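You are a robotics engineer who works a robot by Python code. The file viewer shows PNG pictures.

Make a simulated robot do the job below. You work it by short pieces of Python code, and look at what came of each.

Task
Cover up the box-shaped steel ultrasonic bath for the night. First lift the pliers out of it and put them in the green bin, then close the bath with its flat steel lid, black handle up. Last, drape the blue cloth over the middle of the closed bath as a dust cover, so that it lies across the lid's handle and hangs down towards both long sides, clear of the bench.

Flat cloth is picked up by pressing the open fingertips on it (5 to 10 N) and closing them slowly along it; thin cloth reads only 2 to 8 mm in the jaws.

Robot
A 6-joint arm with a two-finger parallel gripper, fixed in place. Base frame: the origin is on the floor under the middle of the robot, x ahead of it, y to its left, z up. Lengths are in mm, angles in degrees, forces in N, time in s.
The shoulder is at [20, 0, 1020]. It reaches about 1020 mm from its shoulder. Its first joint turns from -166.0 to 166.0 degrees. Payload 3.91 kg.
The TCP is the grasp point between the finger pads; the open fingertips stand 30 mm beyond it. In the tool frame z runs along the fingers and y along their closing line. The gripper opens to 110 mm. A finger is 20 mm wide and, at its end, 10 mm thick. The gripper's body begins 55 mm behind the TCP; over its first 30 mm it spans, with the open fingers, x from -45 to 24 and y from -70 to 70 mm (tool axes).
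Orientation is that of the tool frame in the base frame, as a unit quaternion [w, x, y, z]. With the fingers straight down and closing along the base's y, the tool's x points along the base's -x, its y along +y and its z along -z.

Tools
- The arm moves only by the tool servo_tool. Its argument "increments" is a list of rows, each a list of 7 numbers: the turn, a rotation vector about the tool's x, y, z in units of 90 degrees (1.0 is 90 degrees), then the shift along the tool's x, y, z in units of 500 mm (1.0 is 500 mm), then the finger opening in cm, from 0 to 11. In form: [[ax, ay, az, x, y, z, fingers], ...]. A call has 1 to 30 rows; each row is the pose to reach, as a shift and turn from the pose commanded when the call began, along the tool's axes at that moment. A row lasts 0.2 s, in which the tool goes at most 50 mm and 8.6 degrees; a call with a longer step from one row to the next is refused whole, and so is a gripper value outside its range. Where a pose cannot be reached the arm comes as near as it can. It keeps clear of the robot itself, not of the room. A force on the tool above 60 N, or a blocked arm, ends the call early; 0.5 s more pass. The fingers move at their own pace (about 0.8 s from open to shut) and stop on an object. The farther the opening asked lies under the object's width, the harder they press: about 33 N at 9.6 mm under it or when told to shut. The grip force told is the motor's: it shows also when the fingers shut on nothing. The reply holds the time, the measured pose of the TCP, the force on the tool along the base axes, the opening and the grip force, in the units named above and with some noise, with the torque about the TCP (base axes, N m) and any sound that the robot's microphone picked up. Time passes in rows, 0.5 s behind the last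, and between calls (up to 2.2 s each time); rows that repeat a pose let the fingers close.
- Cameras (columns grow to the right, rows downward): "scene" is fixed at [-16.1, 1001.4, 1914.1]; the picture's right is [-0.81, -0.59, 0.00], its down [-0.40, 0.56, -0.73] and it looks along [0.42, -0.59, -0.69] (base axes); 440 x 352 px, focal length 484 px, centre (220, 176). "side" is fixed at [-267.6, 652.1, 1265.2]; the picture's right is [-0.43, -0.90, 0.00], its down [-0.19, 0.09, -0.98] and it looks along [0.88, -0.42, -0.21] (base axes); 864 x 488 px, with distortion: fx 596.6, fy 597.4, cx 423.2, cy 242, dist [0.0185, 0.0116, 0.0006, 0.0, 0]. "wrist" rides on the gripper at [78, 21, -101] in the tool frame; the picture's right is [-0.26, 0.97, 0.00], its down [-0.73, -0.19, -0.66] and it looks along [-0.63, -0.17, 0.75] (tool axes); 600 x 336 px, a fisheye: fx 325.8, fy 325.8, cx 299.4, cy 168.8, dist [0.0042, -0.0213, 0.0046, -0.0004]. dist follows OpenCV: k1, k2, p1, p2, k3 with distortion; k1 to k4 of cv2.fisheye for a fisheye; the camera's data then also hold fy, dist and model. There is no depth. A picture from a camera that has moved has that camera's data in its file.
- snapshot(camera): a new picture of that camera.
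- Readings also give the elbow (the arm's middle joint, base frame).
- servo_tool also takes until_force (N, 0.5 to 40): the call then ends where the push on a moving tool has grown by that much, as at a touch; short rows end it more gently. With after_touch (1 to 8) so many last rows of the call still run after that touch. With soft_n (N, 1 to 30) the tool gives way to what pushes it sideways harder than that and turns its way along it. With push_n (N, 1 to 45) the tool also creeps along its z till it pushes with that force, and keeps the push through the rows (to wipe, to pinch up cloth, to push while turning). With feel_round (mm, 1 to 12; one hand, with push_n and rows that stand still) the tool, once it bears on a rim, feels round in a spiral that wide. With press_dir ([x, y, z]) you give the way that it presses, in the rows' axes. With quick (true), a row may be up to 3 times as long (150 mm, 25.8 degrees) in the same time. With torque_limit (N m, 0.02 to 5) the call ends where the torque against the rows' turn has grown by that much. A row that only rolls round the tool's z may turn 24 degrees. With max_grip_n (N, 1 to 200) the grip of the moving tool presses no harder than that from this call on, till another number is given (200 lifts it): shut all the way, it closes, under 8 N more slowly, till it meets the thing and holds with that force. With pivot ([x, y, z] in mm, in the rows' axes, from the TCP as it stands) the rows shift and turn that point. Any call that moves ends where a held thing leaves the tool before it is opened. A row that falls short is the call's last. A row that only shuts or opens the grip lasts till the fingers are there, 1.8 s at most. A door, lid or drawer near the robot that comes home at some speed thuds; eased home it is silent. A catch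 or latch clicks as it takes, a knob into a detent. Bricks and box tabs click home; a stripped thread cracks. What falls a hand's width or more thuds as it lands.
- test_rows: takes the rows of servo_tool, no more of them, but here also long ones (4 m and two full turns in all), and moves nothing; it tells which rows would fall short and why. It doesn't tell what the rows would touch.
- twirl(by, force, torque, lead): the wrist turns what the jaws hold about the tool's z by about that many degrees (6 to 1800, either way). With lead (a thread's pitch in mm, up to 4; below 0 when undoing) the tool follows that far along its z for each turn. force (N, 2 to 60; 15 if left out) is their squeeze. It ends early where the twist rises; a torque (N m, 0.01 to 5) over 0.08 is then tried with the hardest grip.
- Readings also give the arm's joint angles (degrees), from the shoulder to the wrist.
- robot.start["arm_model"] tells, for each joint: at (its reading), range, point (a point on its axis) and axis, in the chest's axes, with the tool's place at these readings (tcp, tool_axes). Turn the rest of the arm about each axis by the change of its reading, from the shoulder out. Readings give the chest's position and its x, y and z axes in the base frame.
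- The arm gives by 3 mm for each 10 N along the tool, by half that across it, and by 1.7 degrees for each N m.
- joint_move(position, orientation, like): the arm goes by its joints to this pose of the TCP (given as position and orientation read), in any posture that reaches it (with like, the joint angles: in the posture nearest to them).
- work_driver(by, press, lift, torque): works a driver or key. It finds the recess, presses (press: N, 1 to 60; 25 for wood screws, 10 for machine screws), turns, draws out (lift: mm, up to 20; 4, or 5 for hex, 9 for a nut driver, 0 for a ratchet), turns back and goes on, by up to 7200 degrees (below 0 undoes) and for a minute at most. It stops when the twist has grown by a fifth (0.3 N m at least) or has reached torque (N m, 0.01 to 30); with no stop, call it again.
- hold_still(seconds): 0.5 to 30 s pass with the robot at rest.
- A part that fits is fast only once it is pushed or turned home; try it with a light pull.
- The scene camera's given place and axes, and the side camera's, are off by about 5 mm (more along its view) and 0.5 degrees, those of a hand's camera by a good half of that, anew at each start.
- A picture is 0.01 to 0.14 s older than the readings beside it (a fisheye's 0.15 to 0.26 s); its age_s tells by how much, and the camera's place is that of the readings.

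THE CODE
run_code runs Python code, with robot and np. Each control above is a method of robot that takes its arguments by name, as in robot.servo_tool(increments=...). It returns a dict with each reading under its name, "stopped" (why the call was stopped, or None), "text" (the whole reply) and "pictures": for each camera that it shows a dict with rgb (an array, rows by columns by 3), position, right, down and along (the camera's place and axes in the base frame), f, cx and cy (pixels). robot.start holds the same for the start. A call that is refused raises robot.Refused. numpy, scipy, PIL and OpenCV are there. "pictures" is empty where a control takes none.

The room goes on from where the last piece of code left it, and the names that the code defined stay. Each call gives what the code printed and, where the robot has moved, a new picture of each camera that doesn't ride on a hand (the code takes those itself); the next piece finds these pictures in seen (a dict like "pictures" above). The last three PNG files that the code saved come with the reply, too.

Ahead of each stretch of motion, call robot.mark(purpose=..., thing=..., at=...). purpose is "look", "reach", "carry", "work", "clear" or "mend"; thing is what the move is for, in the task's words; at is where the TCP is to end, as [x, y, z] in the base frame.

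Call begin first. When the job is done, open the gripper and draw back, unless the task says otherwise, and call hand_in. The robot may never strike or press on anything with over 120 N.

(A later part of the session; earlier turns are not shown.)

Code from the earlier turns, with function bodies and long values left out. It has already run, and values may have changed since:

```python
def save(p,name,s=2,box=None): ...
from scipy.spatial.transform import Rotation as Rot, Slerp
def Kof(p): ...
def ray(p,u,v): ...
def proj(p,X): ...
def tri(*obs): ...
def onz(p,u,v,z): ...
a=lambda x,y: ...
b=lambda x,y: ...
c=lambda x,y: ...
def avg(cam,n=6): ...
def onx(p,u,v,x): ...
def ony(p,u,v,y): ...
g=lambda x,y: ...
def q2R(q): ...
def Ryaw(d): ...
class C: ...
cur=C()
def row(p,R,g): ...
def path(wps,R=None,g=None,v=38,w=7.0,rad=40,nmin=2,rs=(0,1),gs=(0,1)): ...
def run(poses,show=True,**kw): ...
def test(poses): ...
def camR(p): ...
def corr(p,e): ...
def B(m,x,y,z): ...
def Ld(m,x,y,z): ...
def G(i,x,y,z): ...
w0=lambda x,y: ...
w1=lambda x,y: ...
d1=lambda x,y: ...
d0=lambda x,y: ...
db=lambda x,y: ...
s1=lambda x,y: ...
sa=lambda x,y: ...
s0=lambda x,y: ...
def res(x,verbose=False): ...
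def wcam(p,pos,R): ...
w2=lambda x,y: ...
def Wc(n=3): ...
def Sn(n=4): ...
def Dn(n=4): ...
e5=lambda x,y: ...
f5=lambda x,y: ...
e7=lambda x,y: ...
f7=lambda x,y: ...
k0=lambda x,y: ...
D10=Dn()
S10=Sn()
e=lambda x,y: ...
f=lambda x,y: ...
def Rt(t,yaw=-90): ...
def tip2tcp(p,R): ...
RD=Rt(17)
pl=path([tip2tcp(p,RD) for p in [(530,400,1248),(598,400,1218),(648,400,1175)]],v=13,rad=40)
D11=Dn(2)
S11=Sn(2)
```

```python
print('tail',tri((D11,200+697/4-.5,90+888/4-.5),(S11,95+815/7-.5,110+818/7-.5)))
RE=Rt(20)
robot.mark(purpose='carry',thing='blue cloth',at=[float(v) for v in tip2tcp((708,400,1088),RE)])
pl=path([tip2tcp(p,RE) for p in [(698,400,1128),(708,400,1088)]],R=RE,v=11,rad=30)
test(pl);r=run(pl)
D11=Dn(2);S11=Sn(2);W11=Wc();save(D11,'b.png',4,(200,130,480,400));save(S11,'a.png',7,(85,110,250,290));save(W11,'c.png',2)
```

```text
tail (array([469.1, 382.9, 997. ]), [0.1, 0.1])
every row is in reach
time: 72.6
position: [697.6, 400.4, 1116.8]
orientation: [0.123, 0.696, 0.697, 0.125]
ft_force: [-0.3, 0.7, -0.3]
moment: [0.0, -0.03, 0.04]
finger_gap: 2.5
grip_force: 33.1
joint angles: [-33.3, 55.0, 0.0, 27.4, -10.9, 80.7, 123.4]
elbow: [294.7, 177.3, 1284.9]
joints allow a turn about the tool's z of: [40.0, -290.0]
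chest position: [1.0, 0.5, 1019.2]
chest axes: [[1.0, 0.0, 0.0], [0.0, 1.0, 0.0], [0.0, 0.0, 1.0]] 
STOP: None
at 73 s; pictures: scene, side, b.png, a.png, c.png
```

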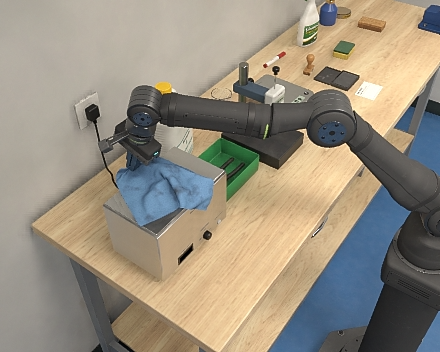

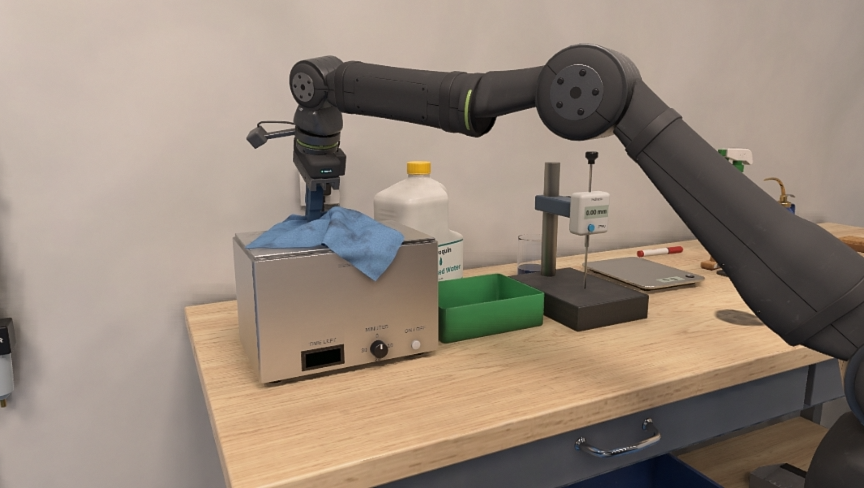

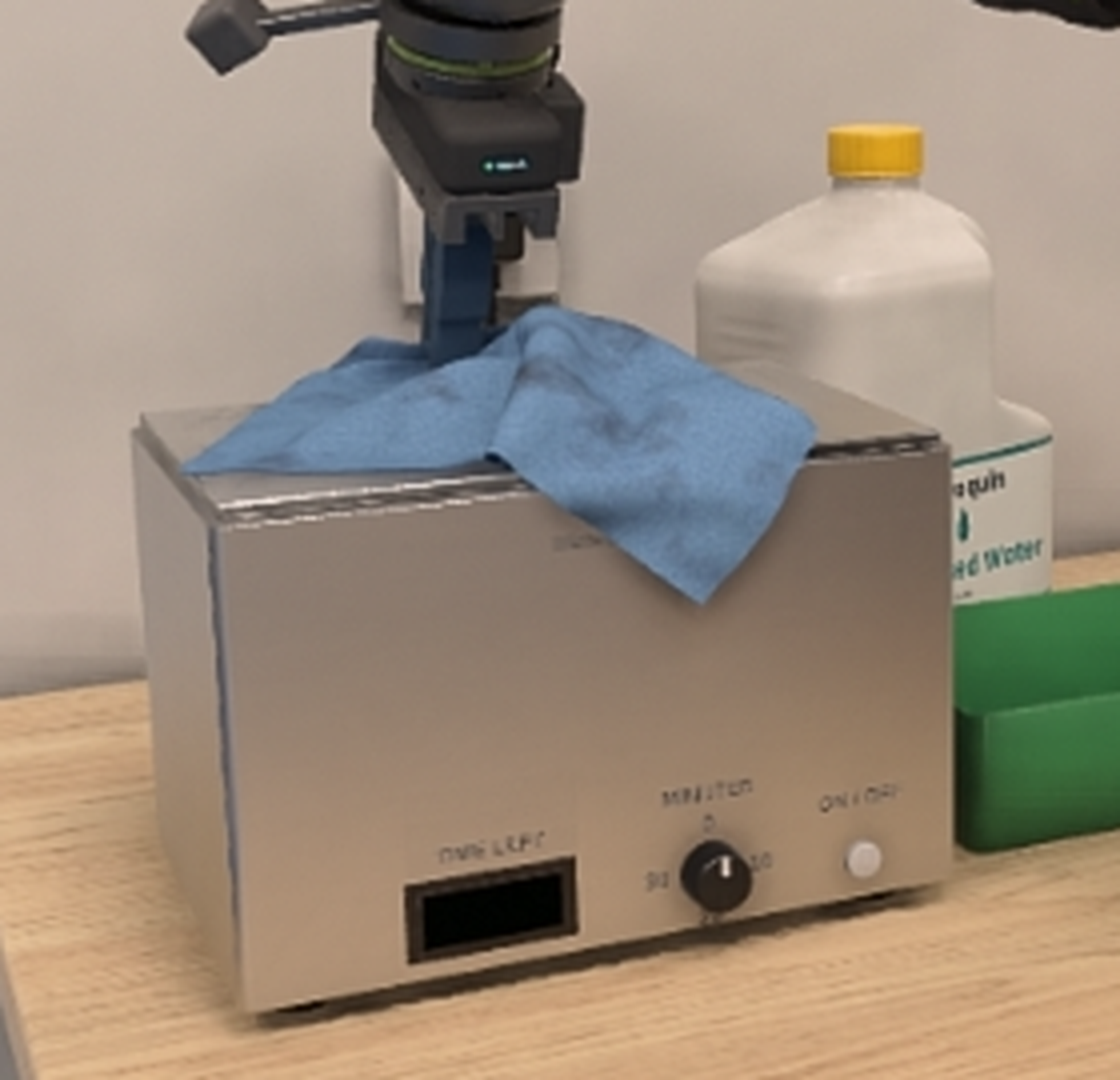

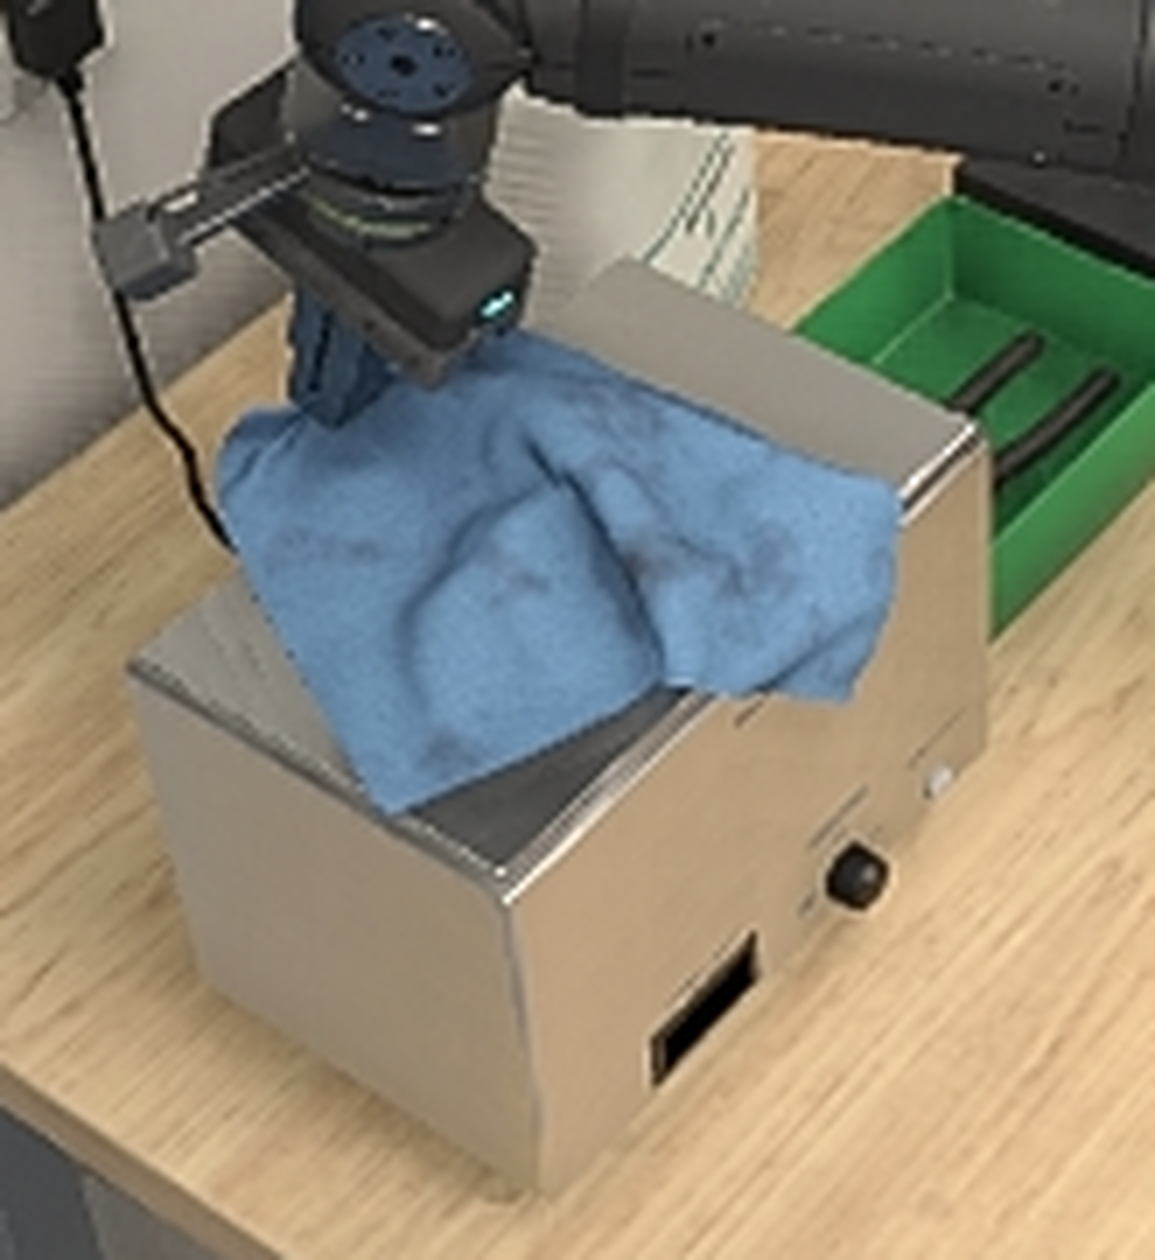

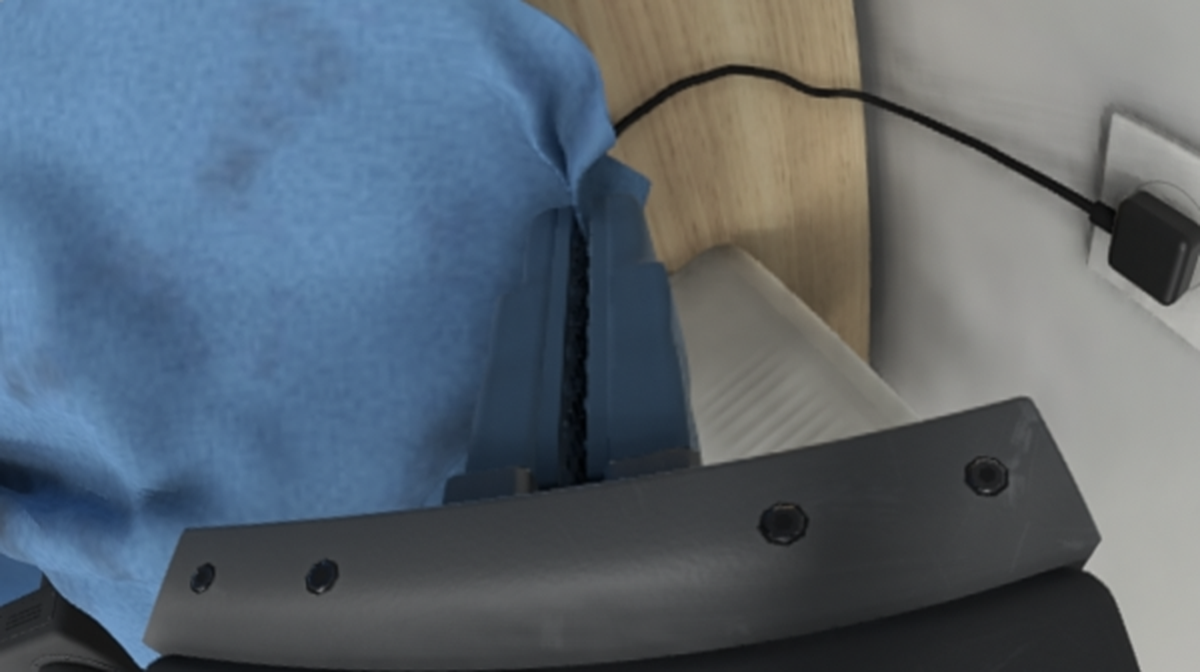

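```python
print('tail',tri((D11,200+704/4-.5,130+605/4-.5),(S11,85+848/7-.5,110+703/7-.5)))
end=tip2tcp((700,405,1190),Rt(24))
robot.mark(purpose='clear',thing='blue cloth',at=[float(v) for v in end])
run([(cur.p,cur.R,2.8)],show=False)
pl=path([cur.p+[0,0,35],end],R=Rt(24),v=20,g=6,gs=(0.4,1))
test(pl);r=run(pl)
D12=Dn(3);S12=Sn(3);W12=Wc();save(D12,'b.png',4,(200,130,480,400));save(S12,'a.png',7,(85,110,250,290));save(W12,'c.png',2)
```

```text
tail (array([ 493.1,  371. , 1032.6]), [0.6, 0.6])
every row is in reach
time: 76.2
position: [687.8, 405.6, 1216.5]
orientation: [0.146, 0.692, 0.692, 0.144]
ft_force: [0.4, 0.6, 0.1]
moment: [0.0, 0.03, 0.01]
finger_gap: 59.7
grip_force: 0.0
joint angles: [-34.7, 55.9, 0.0, 11.9, -13.3, 92.4, 121.8]
elbow: [294.4, 190.2, 1278.6]
joints allow a turn about the tool's z of: [50.0, -290.0]
chest position: [1.0, 0.5, 1019.2]
chest axes: [[1.0, 0.0, 0.0], [0.0, 1.0, 0.0], [0.0, 0.0, 1.0]] 
STOP: None
at 76 s; pictures: scene, side, b.png, a.png, c.png
```

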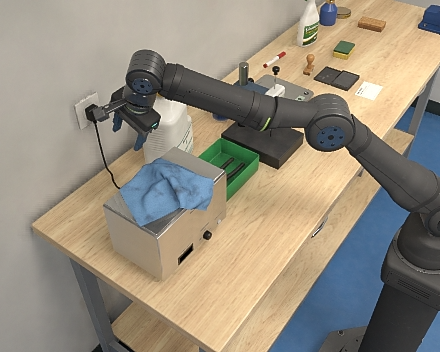

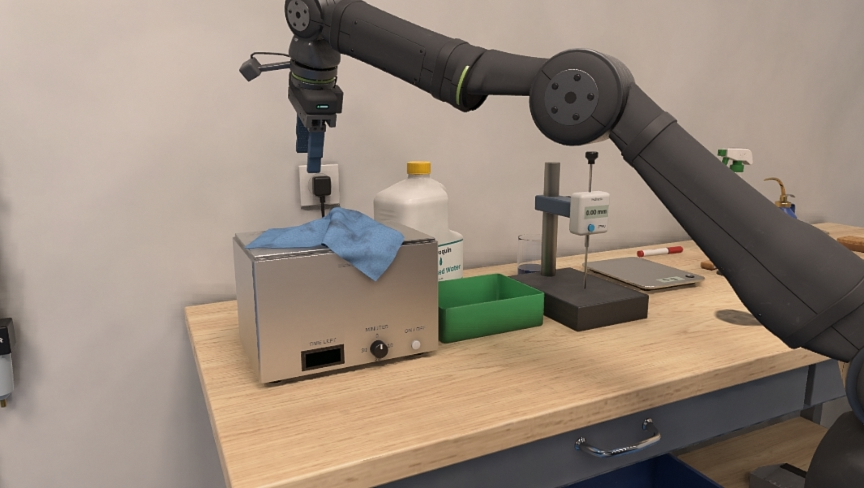

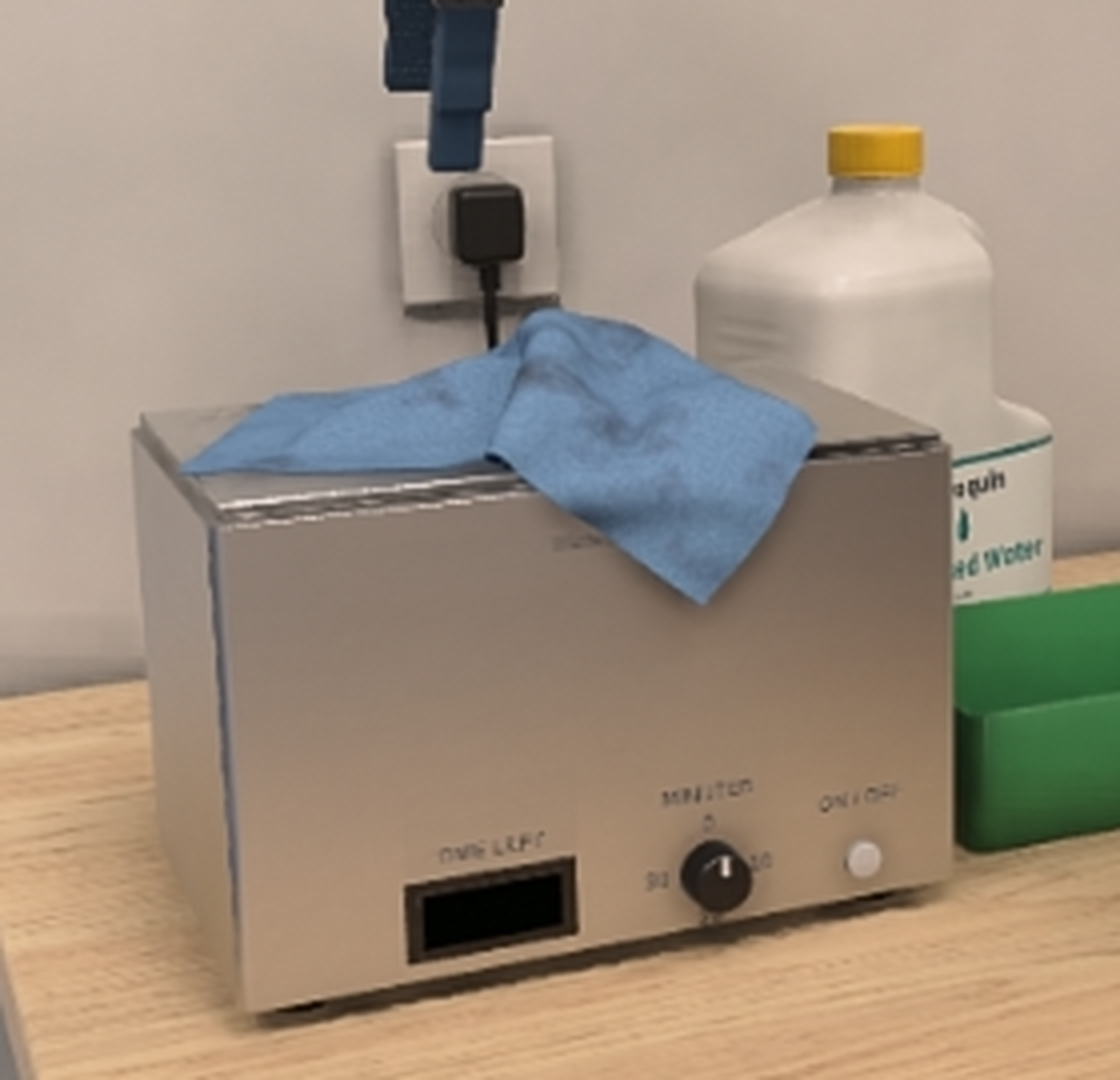

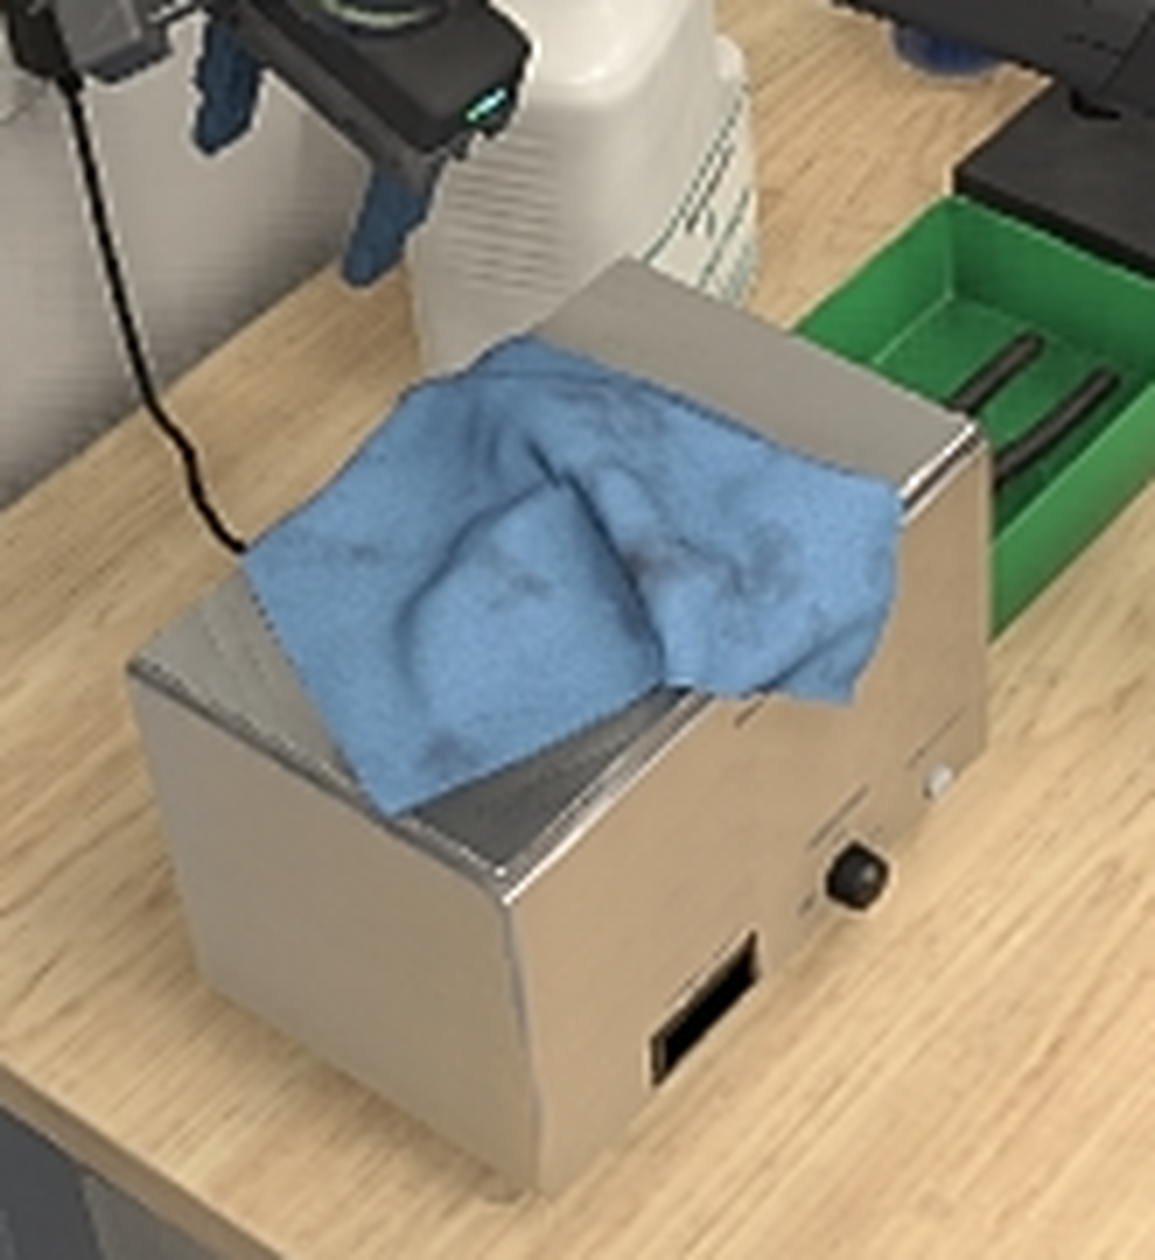

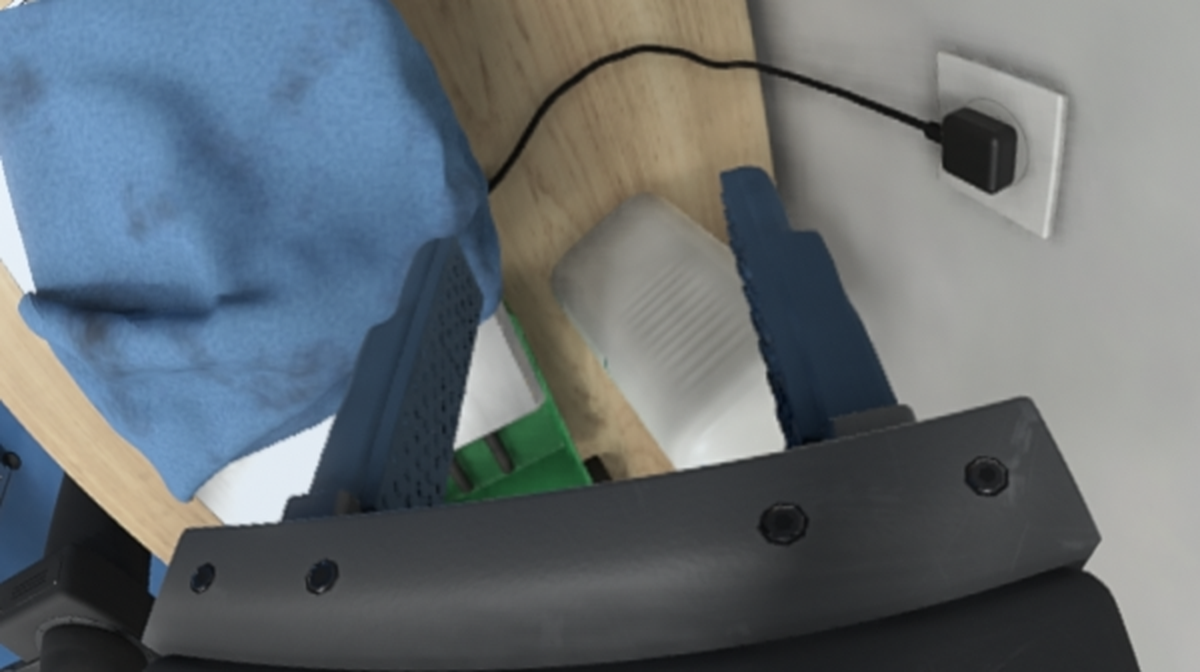

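```python
robot.mark(purpose='clear',thing='blue cloth',at=[470,330,1280])
r=run(path([(640,392,1250),(470,330,1280)],R=Rt(8),g=11,v=36))
D12=Dn(3);S12=Sn(3);save(D12,'b.png',3,(200,130,680,420));save(S12,'a.png',6,(85,100,280,290))
```

```text
time: 78.4
position: [469.7, 330.2, 1278.6]
orientation: [0.049, 0.705, 0.706, 0.052]
ft_force: [0.1, -0.3, 0.4]
moment: [0.01, 0.02, 0.02]
finger_gap: 107.7
grip_force: 0.0
joint angles: [-38.0, 23.1, 0.0, 53.6, -4.9, 96.8, 127.1]
elbow: [127.6, 85.0, 1419.5]
joints allow a turn about the tool's z of: [40.0, -300.0]
chest position: [1.0, 0.5, 1019.2]
chest axes: [[1.0, 0.0, 0.0], [0.0, 1.0, 0.0], [0.0, 0.0, 1.0]] 
STOP: None
at 78 s; pictures: scene, side, b.png, a.png
```

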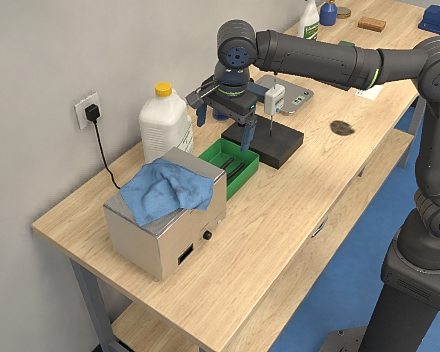

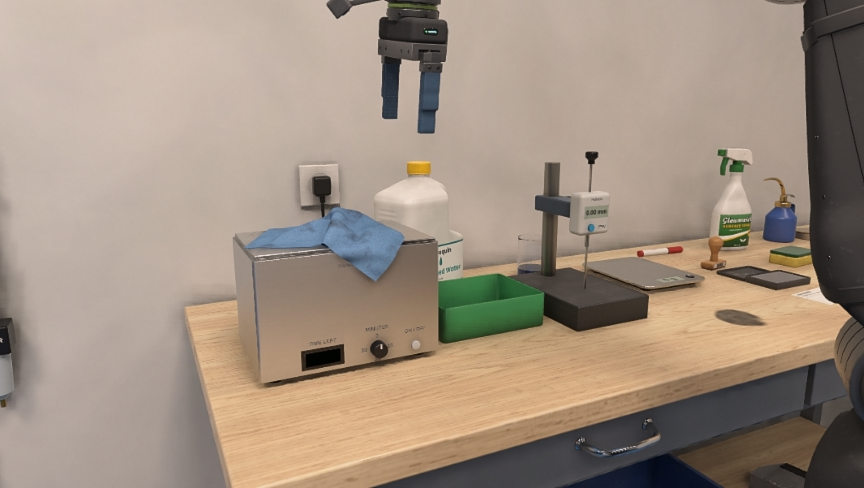

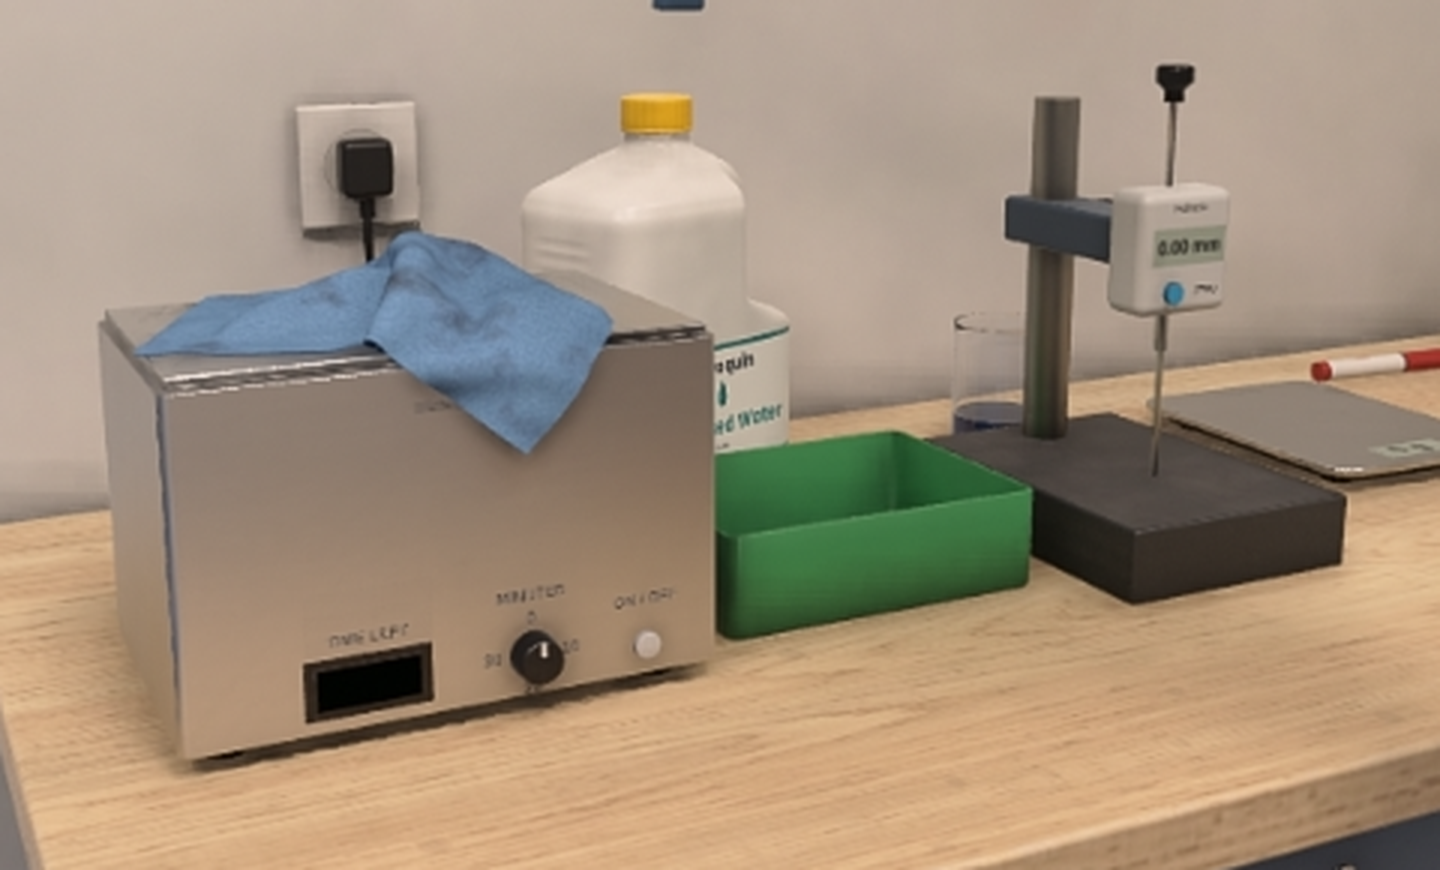

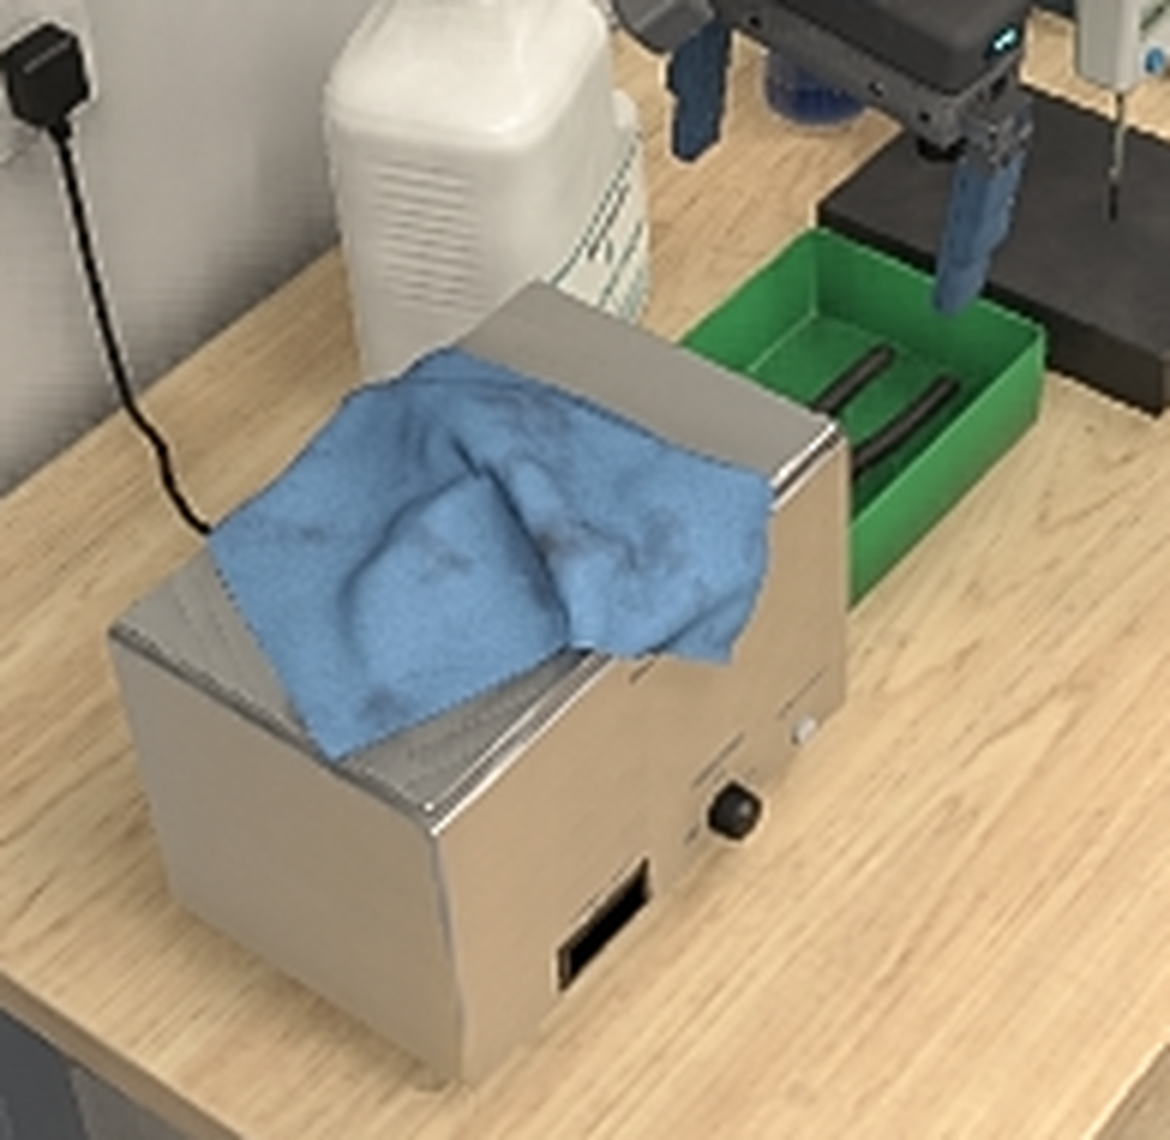

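Request:
hand_in()

```text
Handed in.
```

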